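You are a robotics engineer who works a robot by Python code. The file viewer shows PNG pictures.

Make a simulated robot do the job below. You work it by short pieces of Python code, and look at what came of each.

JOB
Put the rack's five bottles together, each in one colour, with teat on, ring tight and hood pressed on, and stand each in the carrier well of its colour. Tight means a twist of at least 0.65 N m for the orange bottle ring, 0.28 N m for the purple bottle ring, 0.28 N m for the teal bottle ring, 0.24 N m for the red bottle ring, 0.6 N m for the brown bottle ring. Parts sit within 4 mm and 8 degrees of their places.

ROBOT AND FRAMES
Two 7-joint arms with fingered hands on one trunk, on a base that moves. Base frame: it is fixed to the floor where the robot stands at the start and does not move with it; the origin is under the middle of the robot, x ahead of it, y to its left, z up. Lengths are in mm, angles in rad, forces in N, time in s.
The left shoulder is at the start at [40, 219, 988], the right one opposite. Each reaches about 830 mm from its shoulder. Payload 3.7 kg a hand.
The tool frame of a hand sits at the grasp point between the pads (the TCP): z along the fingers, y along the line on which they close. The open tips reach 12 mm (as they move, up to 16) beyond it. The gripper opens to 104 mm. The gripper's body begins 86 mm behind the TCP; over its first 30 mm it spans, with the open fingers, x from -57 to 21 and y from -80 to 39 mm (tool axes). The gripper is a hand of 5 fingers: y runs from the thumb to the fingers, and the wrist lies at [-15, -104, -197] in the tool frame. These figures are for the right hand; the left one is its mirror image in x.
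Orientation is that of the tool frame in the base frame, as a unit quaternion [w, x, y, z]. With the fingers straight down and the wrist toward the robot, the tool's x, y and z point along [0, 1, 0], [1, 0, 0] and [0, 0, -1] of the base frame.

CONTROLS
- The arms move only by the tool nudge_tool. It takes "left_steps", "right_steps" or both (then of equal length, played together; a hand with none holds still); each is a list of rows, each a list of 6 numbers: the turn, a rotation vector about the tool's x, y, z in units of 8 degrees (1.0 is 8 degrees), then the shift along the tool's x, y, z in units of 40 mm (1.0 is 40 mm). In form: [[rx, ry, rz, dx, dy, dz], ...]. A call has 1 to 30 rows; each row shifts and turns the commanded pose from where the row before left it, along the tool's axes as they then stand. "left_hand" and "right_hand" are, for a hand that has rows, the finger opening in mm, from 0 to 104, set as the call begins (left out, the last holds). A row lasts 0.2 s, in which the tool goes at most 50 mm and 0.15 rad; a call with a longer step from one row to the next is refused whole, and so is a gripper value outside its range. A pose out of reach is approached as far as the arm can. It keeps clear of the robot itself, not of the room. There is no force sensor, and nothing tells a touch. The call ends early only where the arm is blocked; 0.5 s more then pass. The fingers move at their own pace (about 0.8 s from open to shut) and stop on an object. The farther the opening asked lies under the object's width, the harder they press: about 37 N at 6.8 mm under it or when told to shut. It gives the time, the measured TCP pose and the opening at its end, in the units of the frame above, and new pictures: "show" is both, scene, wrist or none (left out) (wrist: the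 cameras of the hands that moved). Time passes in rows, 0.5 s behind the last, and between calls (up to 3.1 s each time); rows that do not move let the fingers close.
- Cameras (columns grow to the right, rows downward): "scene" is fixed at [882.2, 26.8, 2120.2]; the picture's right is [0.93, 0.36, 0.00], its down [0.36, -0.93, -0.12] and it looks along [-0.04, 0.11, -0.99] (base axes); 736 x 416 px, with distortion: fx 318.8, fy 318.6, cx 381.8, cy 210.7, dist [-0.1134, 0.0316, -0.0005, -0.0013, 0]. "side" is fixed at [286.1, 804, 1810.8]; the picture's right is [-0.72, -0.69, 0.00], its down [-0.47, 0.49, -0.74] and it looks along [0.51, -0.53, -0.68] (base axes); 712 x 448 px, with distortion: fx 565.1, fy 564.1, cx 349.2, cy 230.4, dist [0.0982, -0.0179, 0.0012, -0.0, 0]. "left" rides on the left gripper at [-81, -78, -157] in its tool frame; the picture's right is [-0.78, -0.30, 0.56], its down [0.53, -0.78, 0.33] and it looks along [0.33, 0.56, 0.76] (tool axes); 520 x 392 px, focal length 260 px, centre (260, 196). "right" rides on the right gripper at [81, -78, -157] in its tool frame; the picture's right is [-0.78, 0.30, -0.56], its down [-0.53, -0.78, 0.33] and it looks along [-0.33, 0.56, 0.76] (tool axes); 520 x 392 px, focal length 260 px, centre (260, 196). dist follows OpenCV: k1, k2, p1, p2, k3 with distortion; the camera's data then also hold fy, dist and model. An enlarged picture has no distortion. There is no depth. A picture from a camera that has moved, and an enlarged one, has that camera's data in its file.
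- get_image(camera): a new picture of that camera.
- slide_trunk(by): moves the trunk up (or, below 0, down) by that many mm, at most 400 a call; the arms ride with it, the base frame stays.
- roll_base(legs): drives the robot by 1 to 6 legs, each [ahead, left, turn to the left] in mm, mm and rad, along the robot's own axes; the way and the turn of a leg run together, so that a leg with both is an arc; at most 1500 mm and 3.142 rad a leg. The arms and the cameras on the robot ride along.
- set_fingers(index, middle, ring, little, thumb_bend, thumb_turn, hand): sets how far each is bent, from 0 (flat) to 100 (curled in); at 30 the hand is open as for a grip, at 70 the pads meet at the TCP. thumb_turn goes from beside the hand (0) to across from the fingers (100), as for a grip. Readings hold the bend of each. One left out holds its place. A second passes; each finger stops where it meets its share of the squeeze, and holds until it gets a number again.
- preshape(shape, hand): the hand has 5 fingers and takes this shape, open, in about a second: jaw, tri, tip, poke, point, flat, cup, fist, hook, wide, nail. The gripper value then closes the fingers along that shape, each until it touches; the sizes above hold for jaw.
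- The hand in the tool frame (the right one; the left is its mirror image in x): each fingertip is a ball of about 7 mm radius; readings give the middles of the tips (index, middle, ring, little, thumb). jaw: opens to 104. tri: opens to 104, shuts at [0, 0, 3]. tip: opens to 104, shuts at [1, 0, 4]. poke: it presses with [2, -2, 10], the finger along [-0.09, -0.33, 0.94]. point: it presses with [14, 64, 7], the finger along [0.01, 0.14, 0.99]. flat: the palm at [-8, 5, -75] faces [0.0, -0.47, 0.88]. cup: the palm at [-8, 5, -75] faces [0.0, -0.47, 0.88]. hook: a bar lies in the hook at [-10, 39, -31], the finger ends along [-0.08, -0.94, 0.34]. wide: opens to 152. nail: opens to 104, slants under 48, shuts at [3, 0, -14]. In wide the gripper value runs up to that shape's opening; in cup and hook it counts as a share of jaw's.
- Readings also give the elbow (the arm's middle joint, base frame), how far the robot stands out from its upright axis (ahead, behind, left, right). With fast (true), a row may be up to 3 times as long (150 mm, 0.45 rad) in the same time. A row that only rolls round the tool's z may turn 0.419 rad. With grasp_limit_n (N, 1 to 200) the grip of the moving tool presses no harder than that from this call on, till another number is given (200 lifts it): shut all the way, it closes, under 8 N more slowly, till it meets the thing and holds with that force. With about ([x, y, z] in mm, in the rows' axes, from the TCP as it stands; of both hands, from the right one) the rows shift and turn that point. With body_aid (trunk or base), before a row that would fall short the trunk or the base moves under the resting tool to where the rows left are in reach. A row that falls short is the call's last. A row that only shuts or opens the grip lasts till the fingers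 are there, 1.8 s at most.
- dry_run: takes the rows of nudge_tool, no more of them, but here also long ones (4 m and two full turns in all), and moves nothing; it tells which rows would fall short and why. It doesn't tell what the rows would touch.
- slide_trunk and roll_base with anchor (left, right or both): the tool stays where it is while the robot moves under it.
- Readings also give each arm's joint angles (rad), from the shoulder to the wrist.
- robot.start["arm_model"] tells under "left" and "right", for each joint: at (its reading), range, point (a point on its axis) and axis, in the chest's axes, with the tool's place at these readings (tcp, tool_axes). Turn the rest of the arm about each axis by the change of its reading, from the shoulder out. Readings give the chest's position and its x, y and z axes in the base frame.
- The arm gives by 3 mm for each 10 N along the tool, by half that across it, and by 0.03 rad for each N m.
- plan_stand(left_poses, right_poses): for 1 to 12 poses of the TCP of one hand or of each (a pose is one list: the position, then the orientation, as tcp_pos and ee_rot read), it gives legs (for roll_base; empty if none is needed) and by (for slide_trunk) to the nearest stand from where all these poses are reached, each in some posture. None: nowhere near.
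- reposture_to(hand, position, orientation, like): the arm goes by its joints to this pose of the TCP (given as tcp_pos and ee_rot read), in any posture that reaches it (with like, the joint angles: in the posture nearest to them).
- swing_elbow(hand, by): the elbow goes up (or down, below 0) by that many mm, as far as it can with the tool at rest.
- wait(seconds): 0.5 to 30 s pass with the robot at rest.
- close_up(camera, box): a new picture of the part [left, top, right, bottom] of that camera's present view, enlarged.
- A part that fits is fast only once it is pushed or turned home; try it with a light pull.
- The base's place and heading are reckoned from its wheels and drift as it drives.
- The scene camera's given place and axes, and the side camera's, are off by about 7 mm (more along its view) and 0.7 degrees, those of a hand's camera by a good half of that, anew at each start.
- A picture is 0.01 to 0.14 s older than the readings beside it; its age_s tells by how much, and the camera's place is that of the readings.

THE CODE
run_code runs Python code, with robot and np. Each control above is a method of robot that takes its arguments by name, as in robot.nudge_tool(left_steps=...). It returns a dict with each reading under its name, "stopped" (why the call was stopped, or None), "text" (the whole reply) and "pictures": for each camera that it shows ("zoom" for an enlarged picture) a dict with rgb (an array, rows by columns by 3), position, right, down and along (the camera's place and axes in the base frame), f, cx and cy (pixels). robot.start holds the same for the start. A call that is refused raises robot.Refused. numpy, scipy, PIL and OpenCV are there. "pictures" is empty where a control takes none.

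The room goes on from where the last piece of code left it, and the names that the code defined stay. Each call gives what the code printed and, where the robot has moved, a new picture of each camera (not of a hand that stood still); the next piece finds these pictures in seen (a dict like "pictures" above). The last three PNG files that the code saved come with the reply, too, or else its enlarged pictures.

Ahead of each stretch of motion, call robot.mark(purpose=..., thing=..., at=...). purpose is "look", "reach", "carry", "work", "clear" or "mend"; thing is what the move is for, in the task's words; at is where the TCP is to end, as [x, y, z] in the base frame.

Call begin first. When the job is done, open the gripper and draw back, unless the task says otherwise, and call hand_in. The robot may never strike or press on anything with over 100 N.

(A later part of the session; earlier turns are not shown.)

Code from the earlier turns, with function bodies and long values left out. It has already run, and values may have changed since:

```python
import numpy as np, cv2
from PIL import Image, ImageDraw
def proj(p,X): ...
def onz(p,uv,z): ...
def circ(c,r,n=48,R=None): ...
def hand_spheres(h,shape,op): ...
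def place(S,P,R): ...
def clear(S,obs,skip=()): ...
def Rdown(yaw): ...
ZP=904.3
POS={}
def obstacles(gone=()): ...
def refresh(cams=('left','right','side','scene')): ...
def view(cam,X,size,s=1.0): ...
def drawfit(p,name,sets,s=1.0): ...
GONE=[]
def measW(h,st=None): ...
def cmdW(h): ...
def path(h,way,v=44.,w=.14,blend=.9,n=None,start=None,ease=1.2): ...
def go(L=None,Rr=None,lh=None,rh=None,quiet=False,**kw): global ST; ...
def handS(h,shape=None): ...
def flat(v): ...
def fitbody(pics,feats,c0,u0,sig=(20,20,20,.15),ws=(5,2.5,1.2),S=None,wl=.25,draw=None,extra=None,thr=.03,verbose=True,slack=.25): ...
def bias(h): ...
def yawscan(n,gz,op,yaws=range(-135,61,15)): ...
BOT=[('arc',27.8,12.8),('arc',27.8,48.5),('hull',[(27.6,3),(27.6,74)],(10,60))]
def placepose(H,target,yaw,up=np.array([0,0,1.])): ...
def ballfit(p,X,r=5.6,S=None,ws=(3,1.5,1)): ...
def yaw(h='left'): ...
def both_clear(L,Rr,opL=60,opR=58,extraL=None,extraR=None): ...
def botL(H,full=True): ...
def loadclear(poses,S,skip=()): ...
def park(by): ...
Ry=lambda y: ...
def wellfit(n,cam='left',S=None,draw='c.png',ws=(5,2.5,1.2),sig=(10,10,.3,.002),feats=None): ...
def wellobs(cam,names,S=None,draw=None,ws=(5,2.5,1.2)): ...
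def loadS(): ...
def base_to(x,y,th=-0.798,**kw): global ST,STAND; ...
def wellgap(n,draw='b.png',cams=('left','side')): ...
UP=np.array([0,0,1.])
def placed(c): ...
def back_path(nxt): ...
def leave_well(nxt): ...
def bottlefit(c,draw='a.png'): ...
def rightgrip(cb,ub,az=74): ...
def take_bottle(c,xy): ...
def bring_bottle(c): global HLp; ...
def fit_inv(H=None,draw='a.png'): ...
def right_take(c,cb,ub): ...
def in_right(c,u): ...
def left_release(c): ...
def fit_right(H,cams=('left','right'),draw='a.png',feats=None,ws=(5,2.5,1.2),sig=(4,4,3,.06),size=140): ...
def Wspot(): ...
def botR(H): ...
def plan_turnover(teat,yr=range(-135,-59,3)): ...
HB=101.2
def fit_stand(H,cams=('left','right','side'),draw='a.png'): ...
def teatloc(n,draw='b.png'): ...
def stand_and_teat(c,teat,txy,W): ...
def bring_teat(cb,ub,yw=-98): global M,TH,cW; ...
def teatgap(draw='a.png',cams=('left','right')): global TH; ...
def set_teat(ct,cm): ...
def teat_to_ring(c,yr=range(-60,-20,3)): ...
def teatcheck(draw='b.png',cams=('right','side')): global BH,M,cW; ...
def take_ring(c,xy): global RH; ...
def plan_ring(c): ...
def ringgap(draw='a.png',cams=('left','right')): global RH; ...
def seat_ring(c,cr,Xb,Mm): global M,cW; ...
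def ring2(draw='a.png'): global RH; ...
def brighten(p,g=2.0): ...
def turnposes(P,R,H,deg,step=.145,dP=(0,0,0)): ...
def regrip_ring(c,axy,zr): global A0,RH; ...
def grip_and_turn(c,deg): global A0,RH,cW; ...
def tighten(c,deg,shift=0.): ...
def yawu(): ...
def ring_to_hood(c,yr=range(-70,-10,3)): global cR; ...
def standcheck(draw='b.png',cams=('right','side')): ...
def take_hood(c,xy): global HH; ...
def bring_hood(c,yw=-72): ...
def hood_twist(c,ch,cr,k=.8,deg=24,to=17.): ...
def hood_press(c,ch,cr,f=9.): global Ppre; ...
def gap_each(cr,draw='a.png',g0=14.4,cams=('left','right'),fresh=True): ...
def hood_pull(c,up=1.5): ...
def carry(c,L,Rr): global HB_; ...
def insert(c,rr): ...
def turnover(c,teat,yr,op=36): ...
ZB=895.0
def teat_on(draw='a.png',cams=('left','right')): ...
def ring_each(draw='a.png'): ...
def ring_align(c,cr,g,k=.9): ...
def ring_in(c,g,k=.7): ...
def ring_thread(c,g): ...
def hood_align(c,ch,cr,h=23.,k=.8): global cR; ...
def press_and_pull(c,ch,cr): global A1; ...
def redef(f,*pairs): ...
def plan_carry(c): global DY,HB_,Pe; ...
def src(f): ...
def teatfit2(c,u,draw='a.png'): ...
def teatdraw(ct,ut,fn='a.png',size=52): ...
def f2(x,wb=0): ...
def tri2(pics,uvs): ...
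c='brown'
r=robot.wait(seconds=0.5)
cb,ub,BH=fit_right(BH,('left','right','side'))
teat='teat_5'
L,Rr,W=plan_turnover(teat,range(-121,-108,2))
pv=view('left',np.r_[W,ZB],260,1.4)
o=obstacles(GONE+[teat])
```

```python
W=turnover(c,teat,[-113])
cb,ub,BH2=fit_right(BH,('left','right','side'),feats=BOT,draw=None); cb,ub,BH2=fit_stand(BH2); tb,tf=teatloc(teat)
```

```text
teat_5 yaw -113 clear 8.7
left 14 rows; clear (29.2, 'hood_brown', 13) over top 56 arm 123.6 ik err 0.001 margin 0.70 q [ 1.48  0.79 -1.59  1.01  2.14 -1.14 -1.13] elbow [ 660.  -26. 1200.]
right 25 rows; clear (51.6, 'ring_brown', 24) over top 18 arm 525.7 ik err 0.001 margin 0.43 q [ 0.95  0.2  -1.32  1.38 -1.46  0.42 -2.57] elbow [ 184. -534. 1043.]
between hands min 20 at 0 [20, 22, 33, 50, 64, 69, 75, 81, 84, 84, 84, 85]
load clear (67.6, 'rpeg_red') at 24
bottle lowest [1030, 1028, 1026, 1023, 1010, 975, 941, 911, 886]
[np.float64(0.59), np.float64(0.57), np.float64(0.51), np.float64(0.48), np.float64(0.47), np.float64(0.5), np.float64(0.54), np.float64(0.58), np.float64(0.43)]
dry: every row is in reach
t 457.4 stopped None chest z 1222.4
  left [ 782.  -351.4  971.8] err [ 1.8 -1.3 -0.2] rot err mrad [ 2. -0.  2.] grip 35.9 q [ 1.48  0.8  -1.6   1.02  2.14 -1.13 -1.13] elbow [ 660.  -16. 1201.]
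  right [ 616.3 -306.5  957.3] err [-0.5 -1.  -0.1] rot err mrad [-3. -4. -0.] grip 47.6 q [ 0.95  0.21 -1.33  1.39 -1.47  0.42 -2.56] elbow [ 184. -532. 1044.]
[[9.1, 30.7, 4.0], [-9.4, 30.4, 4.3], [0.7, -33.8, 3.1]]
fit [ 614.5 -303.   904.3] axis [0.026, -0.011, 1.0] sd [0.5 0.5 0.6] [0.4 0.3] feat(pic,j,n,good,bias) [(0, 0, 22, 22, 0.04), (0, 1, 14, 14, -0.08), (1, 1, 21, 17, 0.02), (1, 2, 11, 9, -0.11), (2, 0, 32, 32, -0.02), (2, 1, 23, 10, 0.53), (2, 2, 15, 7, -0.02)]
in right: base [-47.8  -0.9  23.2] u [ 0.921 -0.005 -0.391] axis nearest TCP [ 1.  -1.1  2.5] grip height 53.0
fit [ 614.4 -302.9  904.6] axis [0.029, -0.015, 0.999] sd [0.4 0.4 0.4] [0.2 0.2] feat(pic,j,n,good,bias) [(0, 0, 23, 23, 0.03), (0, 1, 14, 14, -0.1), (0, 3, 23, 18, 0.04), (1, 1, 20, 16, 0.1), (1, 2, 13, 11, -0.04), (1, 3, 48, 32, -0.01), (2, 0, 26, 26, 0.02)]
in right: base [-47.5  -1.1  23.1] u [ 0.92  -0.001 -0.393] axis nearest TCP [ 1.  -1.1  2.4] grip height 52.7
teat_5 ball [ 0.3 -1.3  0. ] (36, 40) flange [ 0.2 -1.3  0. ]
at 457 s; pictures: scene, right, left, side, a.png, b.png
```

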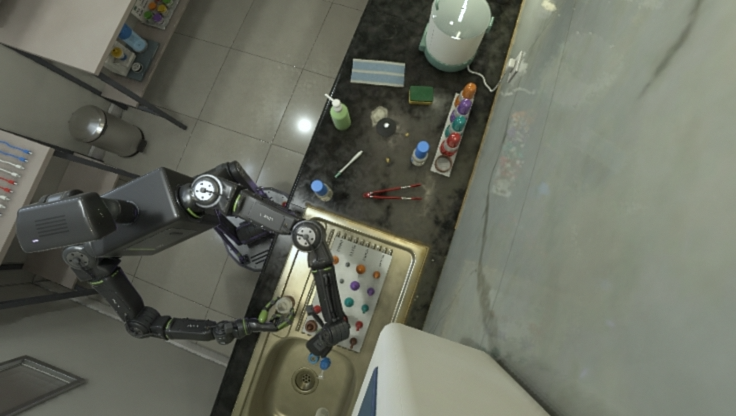

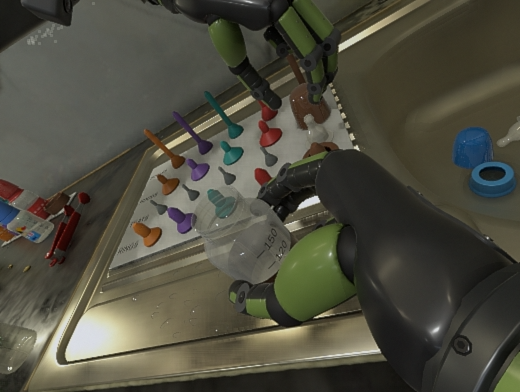

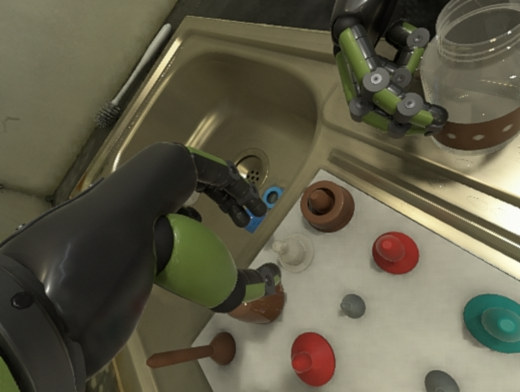

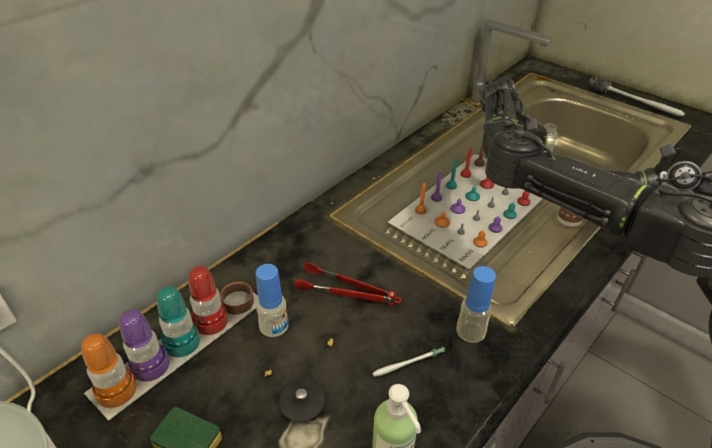

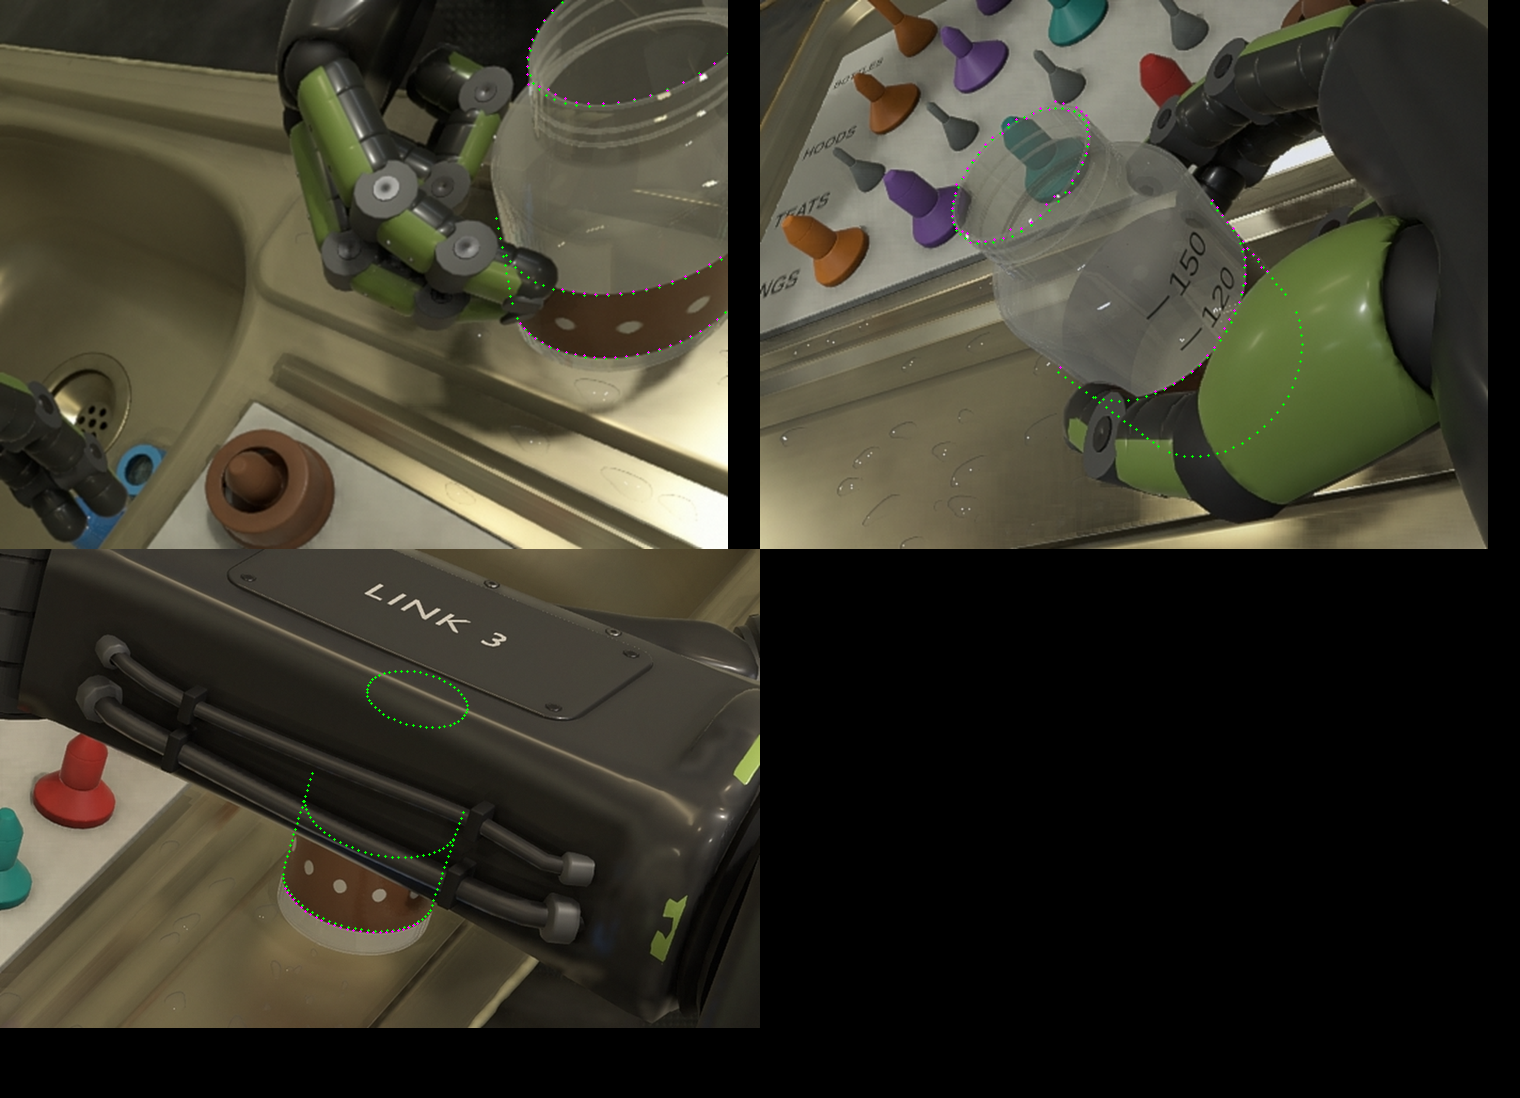

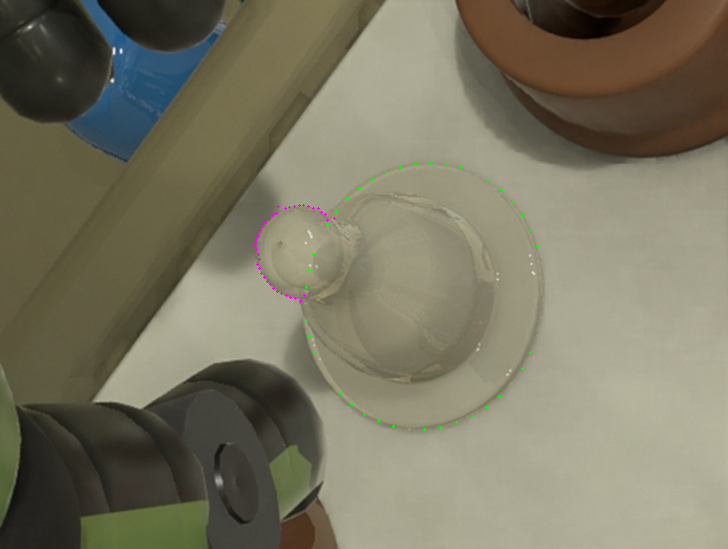

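```python
BH=BH2; stand_and_teat(c,teat,(tb+tf)/2,W)
cb,ub,BH=fit_stand(BH,('left','right','side'),'c.png')
TH={'c':np.array([0.5,0,16.]),'u':np.array([0,0,-1.])}
M_=cb+ub*HB; P,R=cmdW('left'); yw=-98; Pe,Re=placepose(TH,M_+[0,0,11],yw); d=flat(Pe-P); D=np.linalg.norm((Pe-P)[:2])
L=path('left',[(P+[0,0,12],R,10),(P+[0,0,56],R,25),(np.r_[(P+d*D*.35)[:2],1030],Rdown((yaw()*2+yw)/3)),(np.r_[(Pe-d*25)[:2],1040],Re),(Pe,Re,16)],v=36,blend=1.6)
both_clear(L,None,22,48); loadclear(L[3:],np.array([[0,0,0,18.]]))
print([round(clear(place(hand_spheres('left','tri',22),*p),obstacles(GONE))[0]) for p in L])
```

```text
left 5 rows; clear (8.2, 'ring_brown', 3) over top 3 arm 113.6 ik err 0.001 margin 0.71 q [ 1.38  0.77 -1.59  0.97  2.16 -1.07 -1.21] elbow [ 658.  -33. 1176.]
right 5 rows; clear (46.8, 'ring_brown', 4) over top 11 arm 523.3 ik err 0.000 margin 0.36 q [ 0.91  0.19 -1.31  1.36 -1.45  0.4  -2.64] elbow [ 183. -530. 1034.]
t 459.5 stopped None chest z 1222.4
  left [ 780.2 -348.8  919.3] err [ 1.   1.7 -0.3] rot err mrad [ 2. -0.  2.] grip 35.9 q [ 1.37  0.78 -1.57  0.97  2.13 -1.07 -1.2 ] elbow [ 657.  -24. 1176.]
  right [ 616.7 -304.6  947.7] err [-0.9 -0.8  0.9] rot err mrad [2. 2. 0.] grip 47.9 q [ 0.91  0.2  -1.31  1.37 -1.45  0.41 -2.64] elbow [ 181. -523. 1035.]
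461.2 16.7 [[-8.2, 11.5, 3.8], [9.3, 16.0, 3.0], [-0.6, -16.3, 2.9]]
fit [ 617.  -300.2  896.2] axis [-0.001, -0.025, 1.0] sd [0.5 0.5 0.6] [0.2 0.3] feat(pic,j,n,good,bias) [(0, 0, 21, 21, 0.03), (0, 1, 12, 12, -0.06), (1, 1, 20, 17, 0.09), (1, 2, 14, 11, -0.15), (1, 3, 47, 38, -0.01)]
in right: base [-45.9  -0.6  23.9] u [ 0.911 -0.002 -0.413] axis nearest TCP [ 1.2 -0.7  2.6] grip height 51.7
between hands min 38 at 11 [81, 82, 84, 85, 76, 64, 53, 45, 45, 43, 39, 38]
load clear (24.5, 'tpeg_brown') at 0
[4, 6, 14, 31, 46, 66, 80, 93, 109, 117, 120, 121]
at 461 s; pictures: scene, right, left, side, c.png
```

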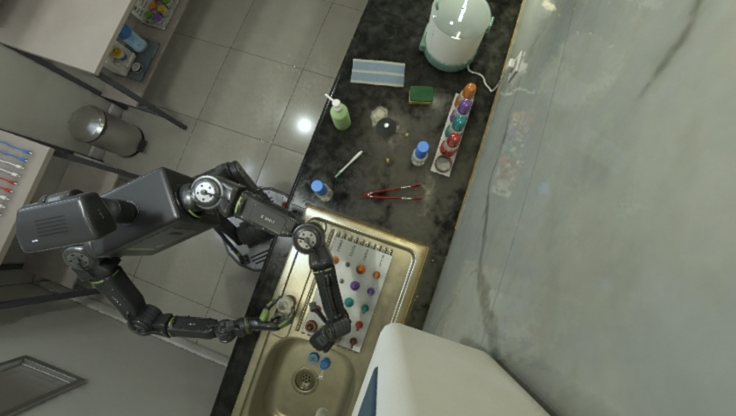

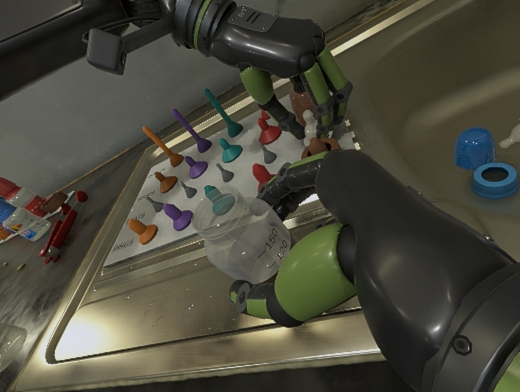

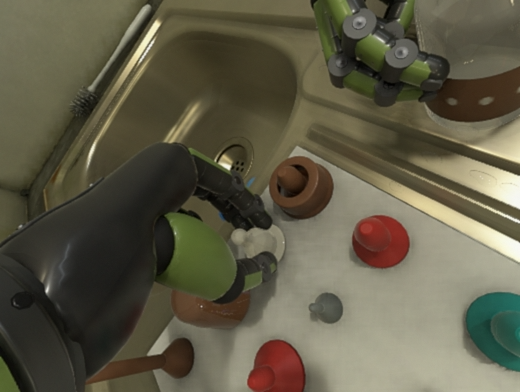

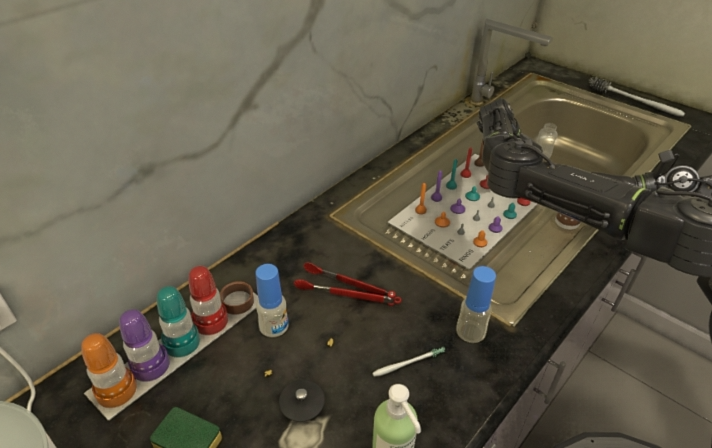

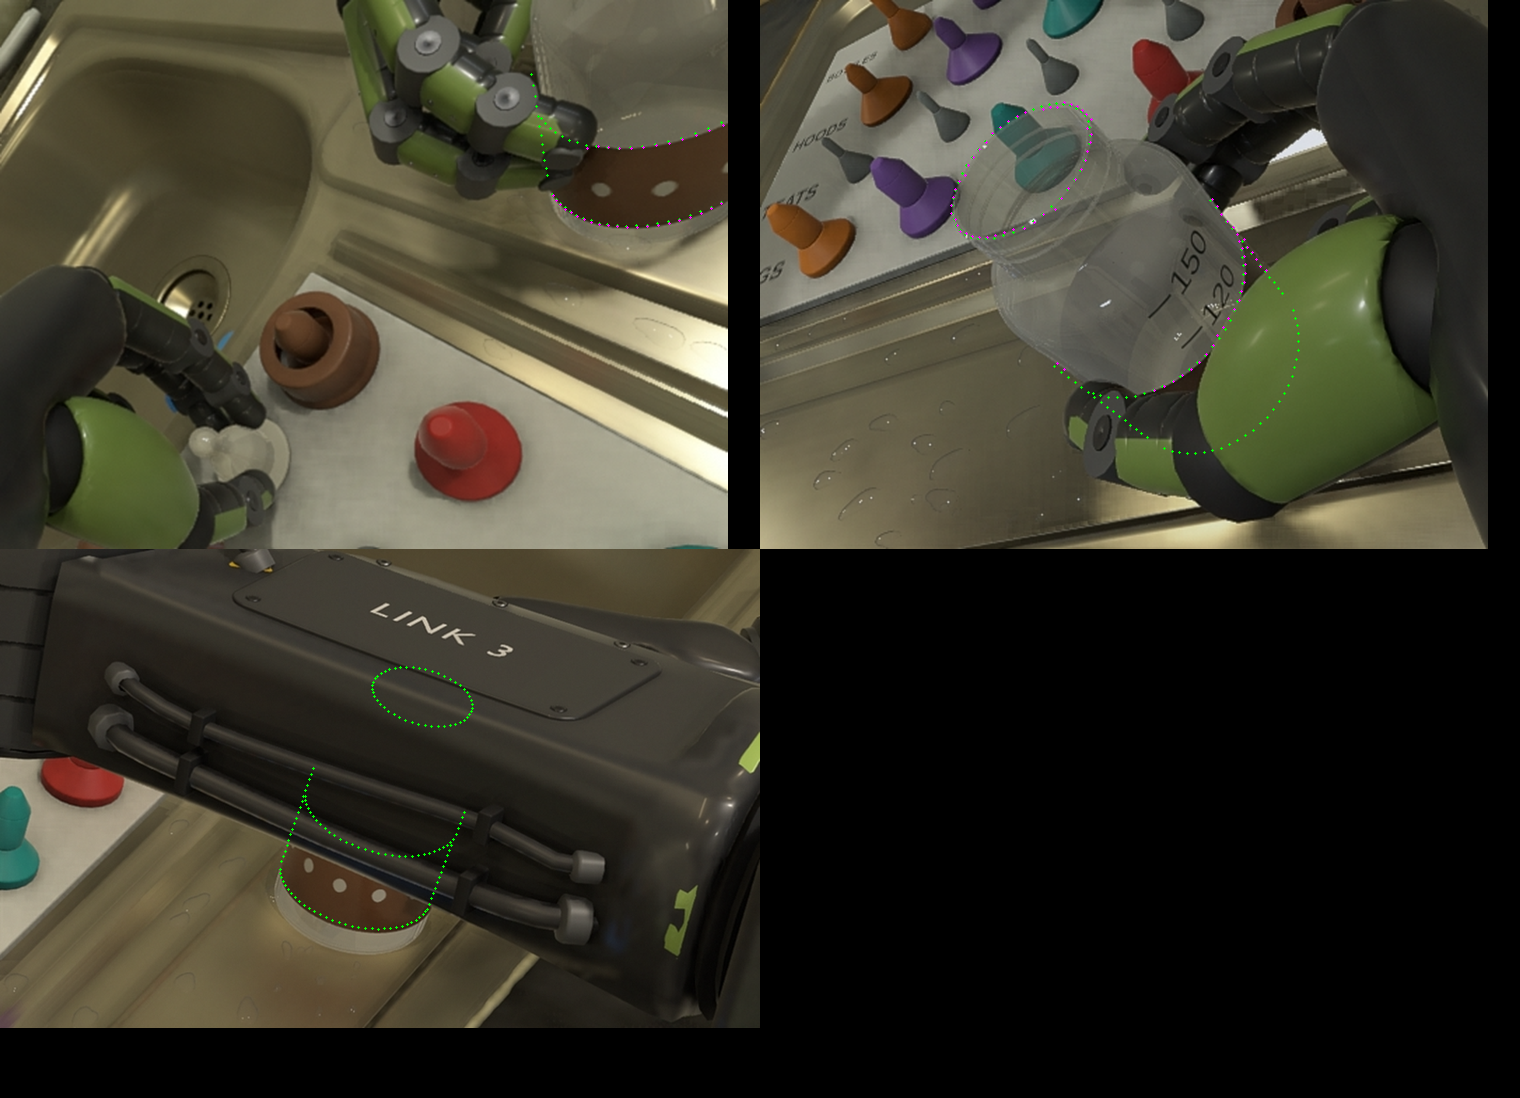

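```python
refresh(['left','right']); P,R=measW('left'); ct0=np.r_[(tb+tf)/2,ZP]; S=handS('left')
p=view('left',ct0+[0,0,10],70,1.4); b=ballfit(p,ct0+[0,0,33],S=S,ws=(4,2,1.2))
c1,u1=fitbody([p],[('hull',[(17.9,0),(17.9,2)])],ct0,UP,sig=(3,3,.3,.03),S=np.vstack([S,[[*(ct0+UP*z),r] for z,r in ((9,11),(16,10),(26,6),(33,6))]]),ws=(3,1.5,1),wl=1.,thr=.012,draw='a.png')
print('in hand',(R.T@(c1-P)).round(1),'ball',onz(p,b[0],ZP+33).round(1),b[1:3],c1)
```

```text
fit [ 782.  -349.6  903.4] axis [0.011, -0.012, 1.0] sd [0.3 0.4 0.3] [1.5 1.2] feat(pic,j,n,good,bias) [(0, 0, 46, 46, -0.02)]
in hand [ 2.1 -0.3 16.1] ball [ 781.5 -349.7  936.5] (36, 37) [ 781.981 -349.592  903.432]
at 461 s; pictures: a.png
```

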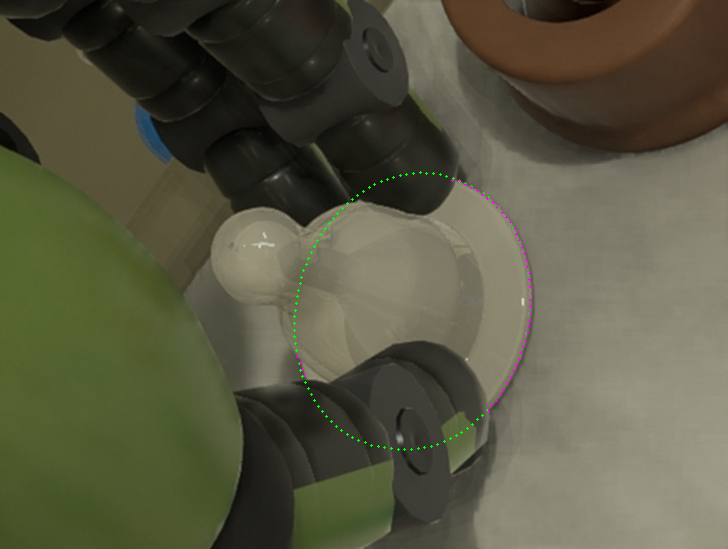

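```python
redef(bring_teat,("TH={'c':np.array([0.5,0,16.])","TH={'c':np.array([1.5,0,17.])"),('M+[0,0,11]','M+[0,0,12]'))
bring_teat(cb,ub,lift=56); ct,ut,cm=teatgap()
```

```text
left 9 rows; clear (17.6, 'work', 8) over top 40 arm 99.2 ik err 0.000 margin 0.48 q [ 1.7   1.18 -1.72  2.03  1.66 -0.88 -0.1 ] elbow [ 644.   92. 1237.]
between hands min 40 at 10 [81, 83, 85, 83, 71, 58, 47, 45, 44, 41, 40]
load clear (32.8, 'tpeg_brown') at 0
t 464.0 stopped None chest z 1220.2
  left [ 615.7 -302.7 1025.4] err [ 0.2 -0.1 -1. ] rot err mrad [2. 4. 3.] grip 17.1 q [ 1.72  1.18 -1.74  2.03  1.67 -0.88 -0.1 ] elbow [ 642.  101. 1239.]
ball n [(37, 38), (14, 34)]
fit [ 618.6 -302.6 1009.9] axis [-0.012, -0.012, 1.0] sd [0.4 0.4 0.5] [0.6 0.7] feat(pic,j,n,good,bias) [(0, 0, 43, 42, -0.01), (1, 0, 66, 59, -0.02)]
fit [ 616.8 -302.6  997.7] axis [0.0, -0.0, 1.0] sd [0.5 0.5 0.5] [0.3 0.3] feat(pic,j,n,good,bias) [(0, 0, 22, 20, -0.02), (1, 0, 31, 24, -0.1)]
teat - mouth [ 1.9  0.  12.3] in hand [ 3.  -0.5 15.5] [-0.014  0.012 -1.   ]
at 464 s; pictures: scene, left, side, a.png, b.png
```

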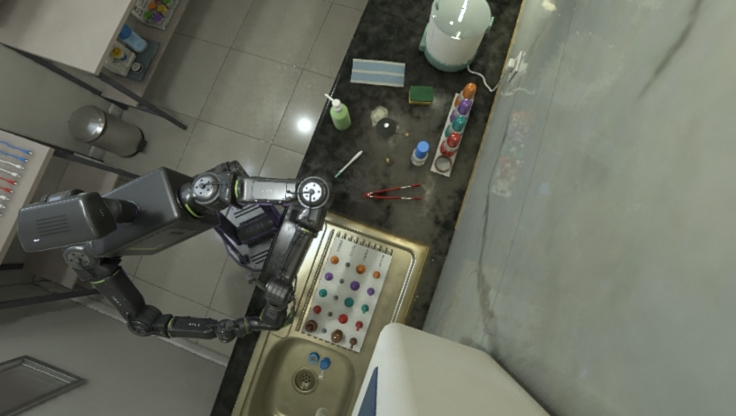

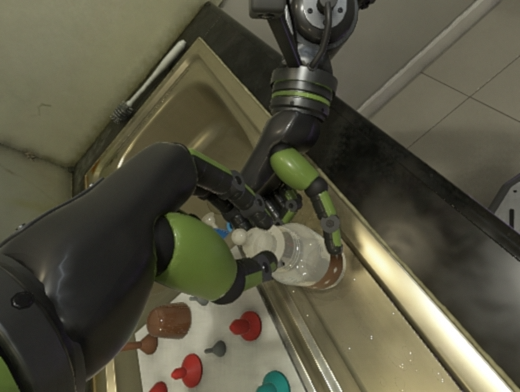

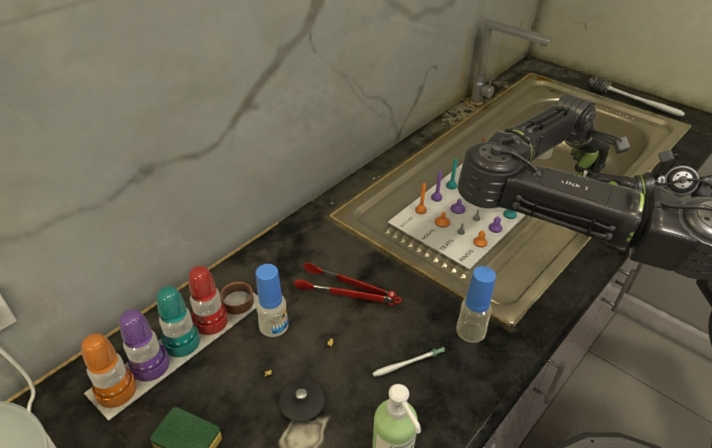

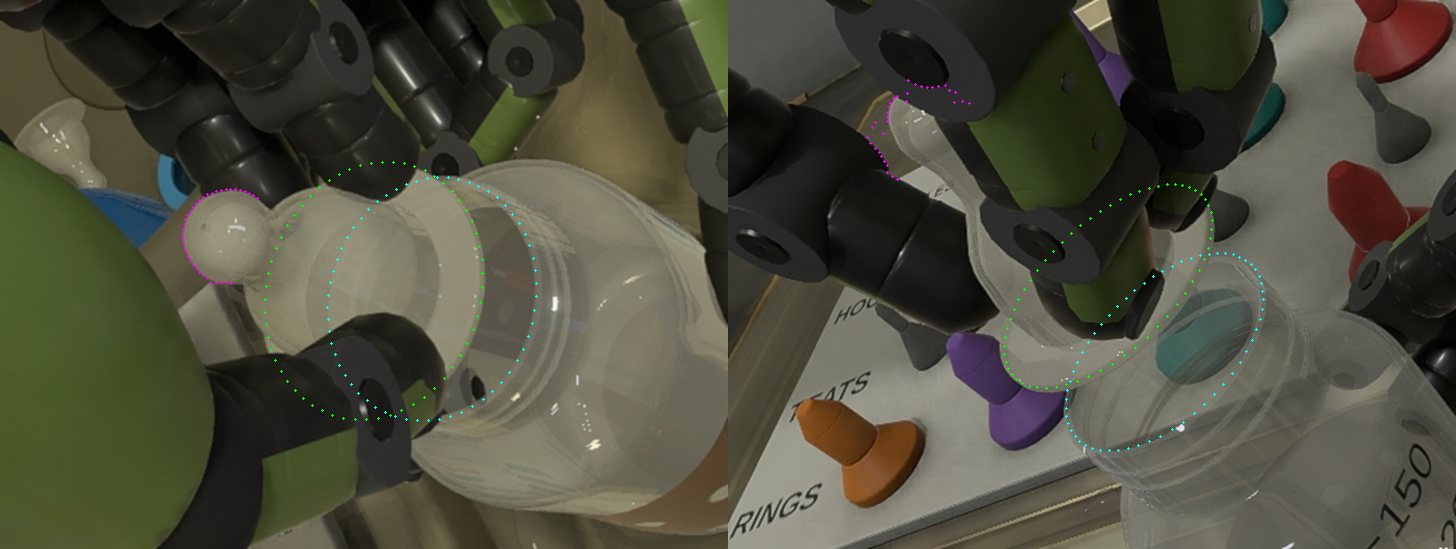

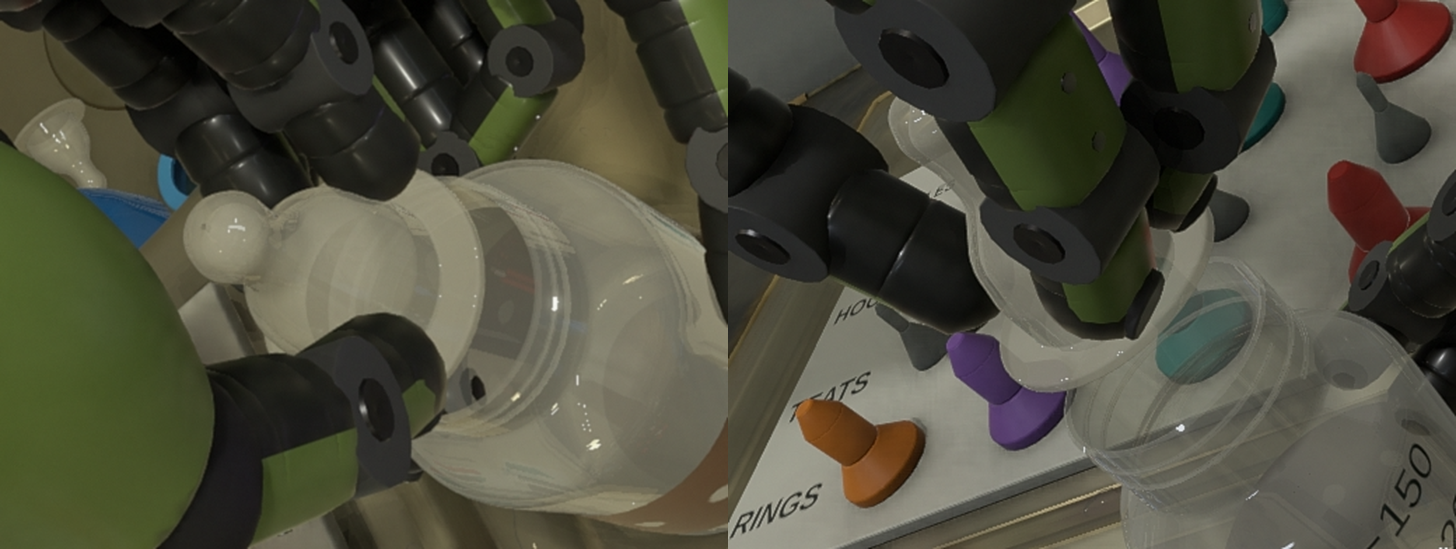

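```python
cb,ub,BH_=fit_stand(BH,('left','right'),'c.png'); print(cb+ub*HB, bias('right'))
ct2,ut2,H2=teatfit2(ct,ut,'b.png')
```

```text
fit [ 616.2 -301.4  896.3] axis [0.006, -0.015, 1.0] sd [0.5 0.5 0.6] [0.2 0.2] feat(pic,j,n,good,bias) [(0, 0, 20, 19, 0.05), (0, 1, 15, 15, -0.3), (0, 2, 17, 9, -0.34), (0, 3, 30, 21, 0.09), (1, 1, 20, 16, -0.02), (1, 2, 14, 9, -0.15), (1, 3, 37, 27, 0.0)]
in right: base [-46.5  -1.1  22.2] u [ 0.916  0.002 -0.401] axis nearest TCP [ 0.7 -1.   1.6] grip height 51.5
[ 616.819 -302.89   997.508] [-0.642 -0.294  0.971]
[(37, 38), (19, 26)]
fit [ 618.7 -302.5 1010. ] axis [-0.015, -0.011, 1.0] sd [0.4 0.4 0.5] [0.7 0.7] feat(pic,j,n,good,bias) [(0, 0, 41, 40, -0.0), (1, 0, 65, 60, -0.02)]
teat - mouth [ 1.9  0.1 12.4] in hand [ 3.  -0.5 15.4] [-0.017  0.012 -1.   ]
at 464 s; pictures: c.png, b.png
```

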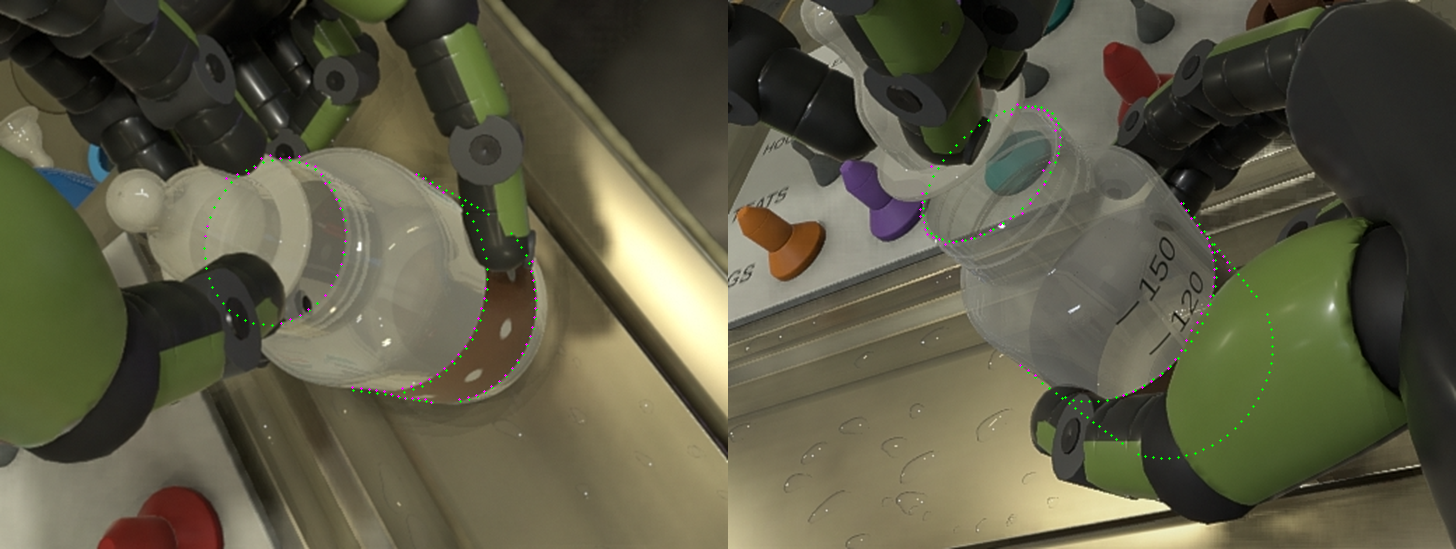

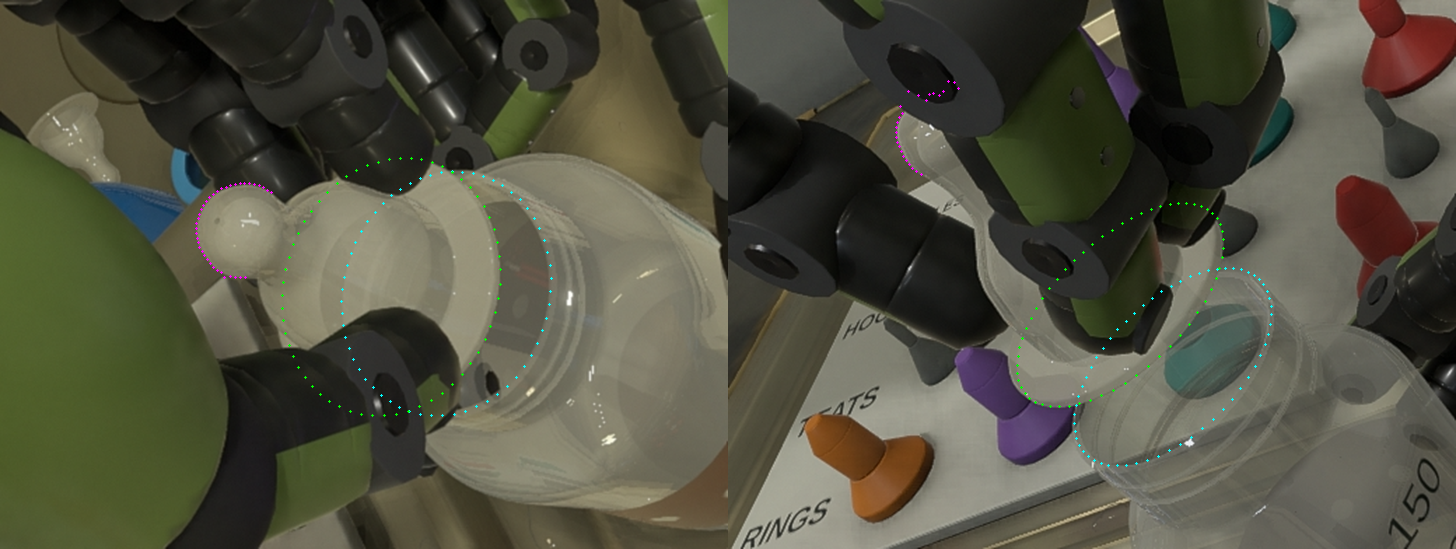

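```python
TH=H2; ct=ct2
set_teat(ct,cm); M=cm.copy()
refresh(['left','right']); ct,ut,H3=teatfit2(cm+[0,0,0.0],np.array([0,0,1.]),'b.png')
pics=[view(cam,cm+[0,0,2],52,1.4) for cam in ('left','right')]
Image.fromarray(np.hstack([p['rgb'] for p in pics])).save('a.png')
yawscan('ring_brown',16,53,range(-135,31,10))
```

```text
t 465.9 stopped None chest z 1220.2
  left [ 614.4 -302.  1012.4] err [ 0.6  0.5 -0.1] rot err mrad [2. 0. 3.] grip 17.1 q [ 1.69  1.18 -1.74  2.03  1.66 -0.84 -0.11] elbow [ 641.  100. 1233.]
[(37, 37), (15, 25)]
fit [ 615.8 -303.9  999. ] axis [-0.005, 0.056, 0.998] sd [0.5 0.4 0.6] [0.7 0.9] feat(pic,j,n,good,bias) [(0, 0, 39, 28, -0.02), (1, 0, 46, 42, -0.08)]
teat - mouth [-0.9 -1.3  1.3] in hand [ 1.9  1.5 13.4] [-0.026 -0.043 -0.999]
ring_brown [(-135, 10), (-125, 10), (-115, 10), (-105, 7), (-95, 3), (-85, 2), (-75, 6), (-65, 10), (-55, 10), (-45, 10), (-35, 6), (-25, 1), (-15, -6), (-5, -6), (5, 0), (15, -4), (25, 0)]
at 466 s; pictures: scene, left, side, b.png, a.png
```

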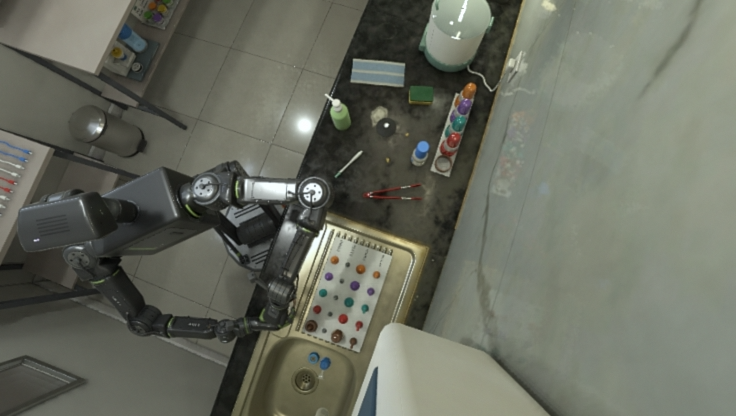

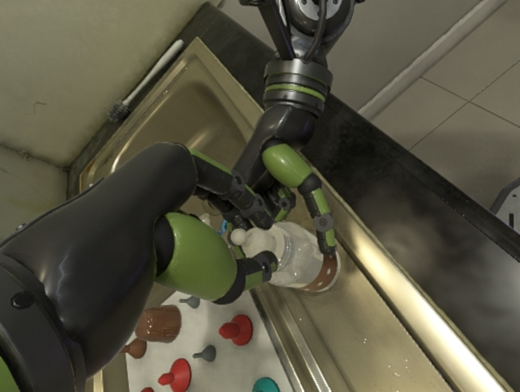

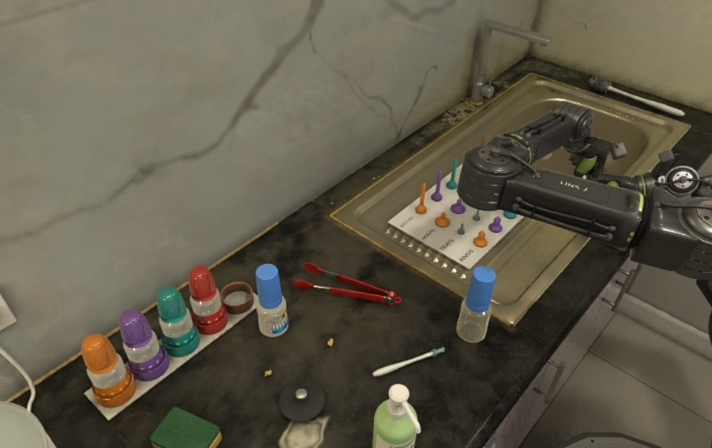

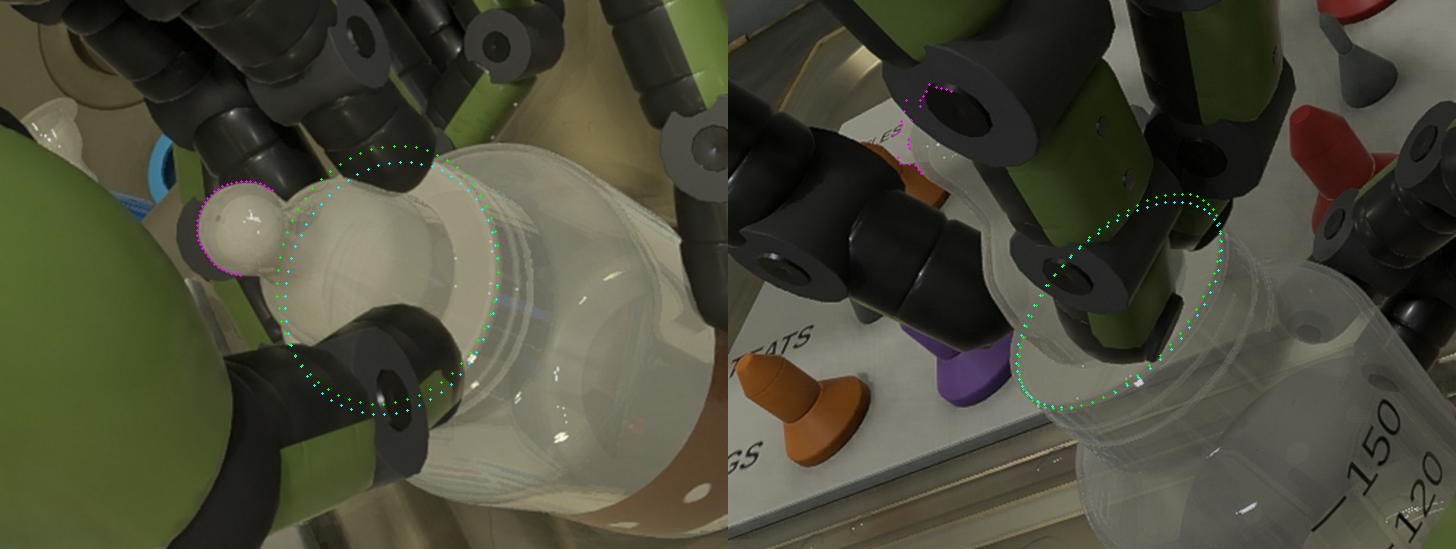

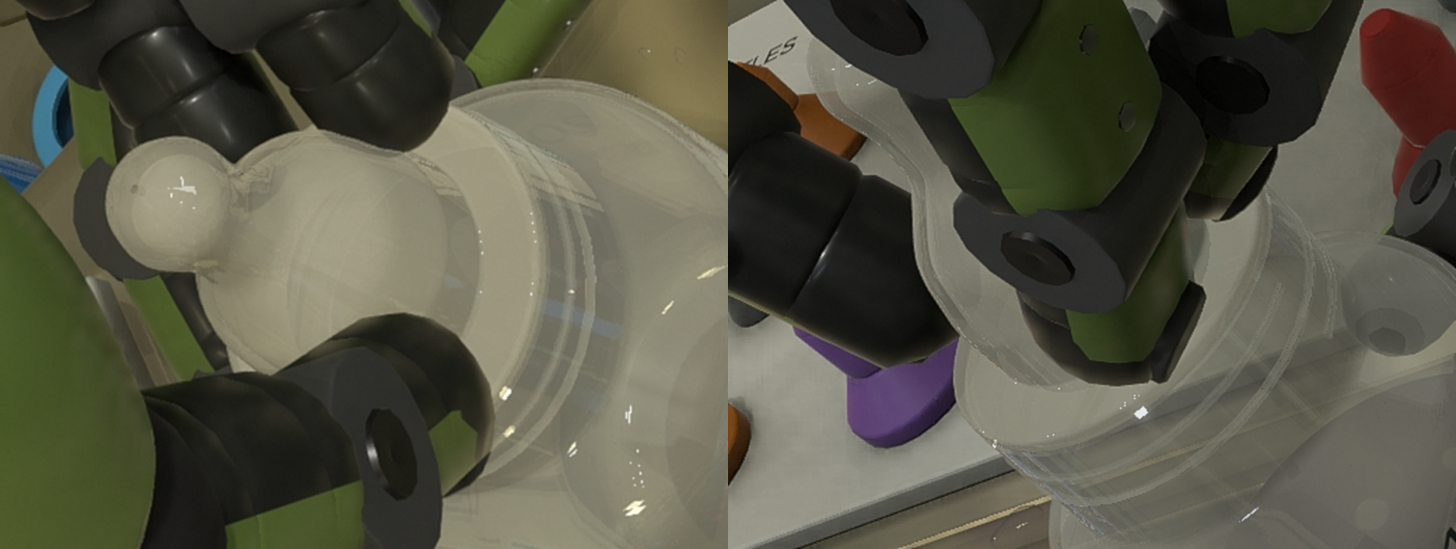

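```python
S=np.vstack([handS('left'),handS('right')]); ua=np.array([.003,-.01,1.])
for st in ([0,0,0],[-.5,.5,0],[.5,0,-.5]):
    c0=cm+st; pics=[view(cam,c0+ua*5,75,1.4) for cam in ('left','right')]; b=ballfit(pics[0],c0+ua*33,S=S,ws=(2,1.5,1))
    extra=lambda c,R:(proj(pics[0],c+R[:,2]*33)[0]-b[0])*((c-pics[0]['position'])@pics[0]['along'])/pics[0]['f']/.35
    St=np.vstack([S,[[*(c0+ua*z),r] for z,r in ((9,11),(16,10),(26,6),(33,6))]])
    ct,ut=fitbody(pics,[('hull',[(17.9,0),(17.9,2)])],c0,ua,sig=(3,3,1,.008),S=St,ws=(1.5,1.2,1),wl=1.,thr=.012,extra=extra,slack=.6,draw='a.png'); print((ct-cm).round(2))
```

```text
fit [ 616.6 -303.1  997.3] axis [0.004, -0.012, 1.0] sd [0.4 0.4 0.5] [0.4 0.4] feat(pic,j,n,good,bias) [(0, 0, 41, 33, -0.05), (1, 0, 62, 52, 0.02)]
[-0.19 -0.44 -0.37]
fit [ 616.2 -302.5  998.2] axis [0.002, -0.008, 1.0] sd [0.4 0.4 0.5] [0.4 0.4] feat(pic,j,n,good,bias) [(0, 0, 41, 33, -0.1), (1, 0, 53, 38, -0.06)]
[-0.64  0.16  0.52]
fit [ 616.6 -303.1  997.2] axis [0.004, -0.012, 1.0] sd [0.4 0.4 0.5] [0.4 0.4] feat(pic,j,n,good,bias) [(0, 0, 40, 32, 0.01), (1, 0, 66, 59, 0.02)]
[-0.17 -0.48 -0.44]
at 466 s; pictures: a.png
```

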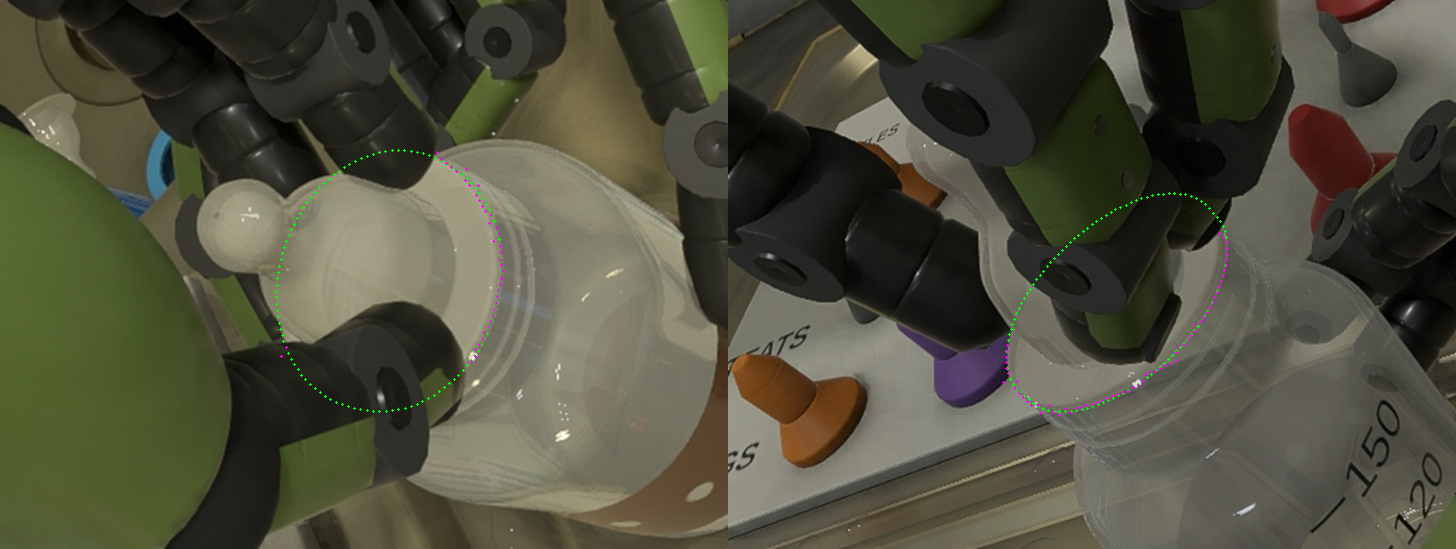

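```python
rxy=teat_to_ring(c,range(-56,-44,2))
```

```text
ring_brown yaw -56 clear 10.5
left 10 rows; clear (17.7, 'work', 0) over top 52 arm 93.2 ik err 0.000 margin 0.50 q [ 1.65  0.96 -1.85  1.74  1.12 -0.84  0.8 ] elbow [ 658.   28. 1230.]
between hands min 37 at 9 [54, 52, 56, 65, 68, 60, 52, 43, 39, 37]
t 470.5 stopped None chest z 1221.7
  left [ 729.9 -352.5  966.7] err [ 1.2 -0.2 -1.3] rot err mrad [1. 4. 2.] grip 53.0 q [ 1.65  0.97 -1.86  1.74  1.13 -0.84  0.79] elbow [ 655.   37. 1231.]
  right [ 617.  -304.4  947.8] err [-0.6 -0.6  1. ] rot err mrad [2. 2. 0.] grip 43.6 q [ 0.93  0.2  -1.33  1.37 -1.44  0.39 -2.63] elbow [ 179. -521. 1036.]
[[8.5, 30.1, 4.6], [-8.6, 29.3, 4.7], [0.1, -32.1, 2.9]]
Rbrown [ 728.3 -353.7  924.5] vs map [-0.4 -1.5] good 0.95
at 471 s; pictures: scene, right, left, side, a.png
```

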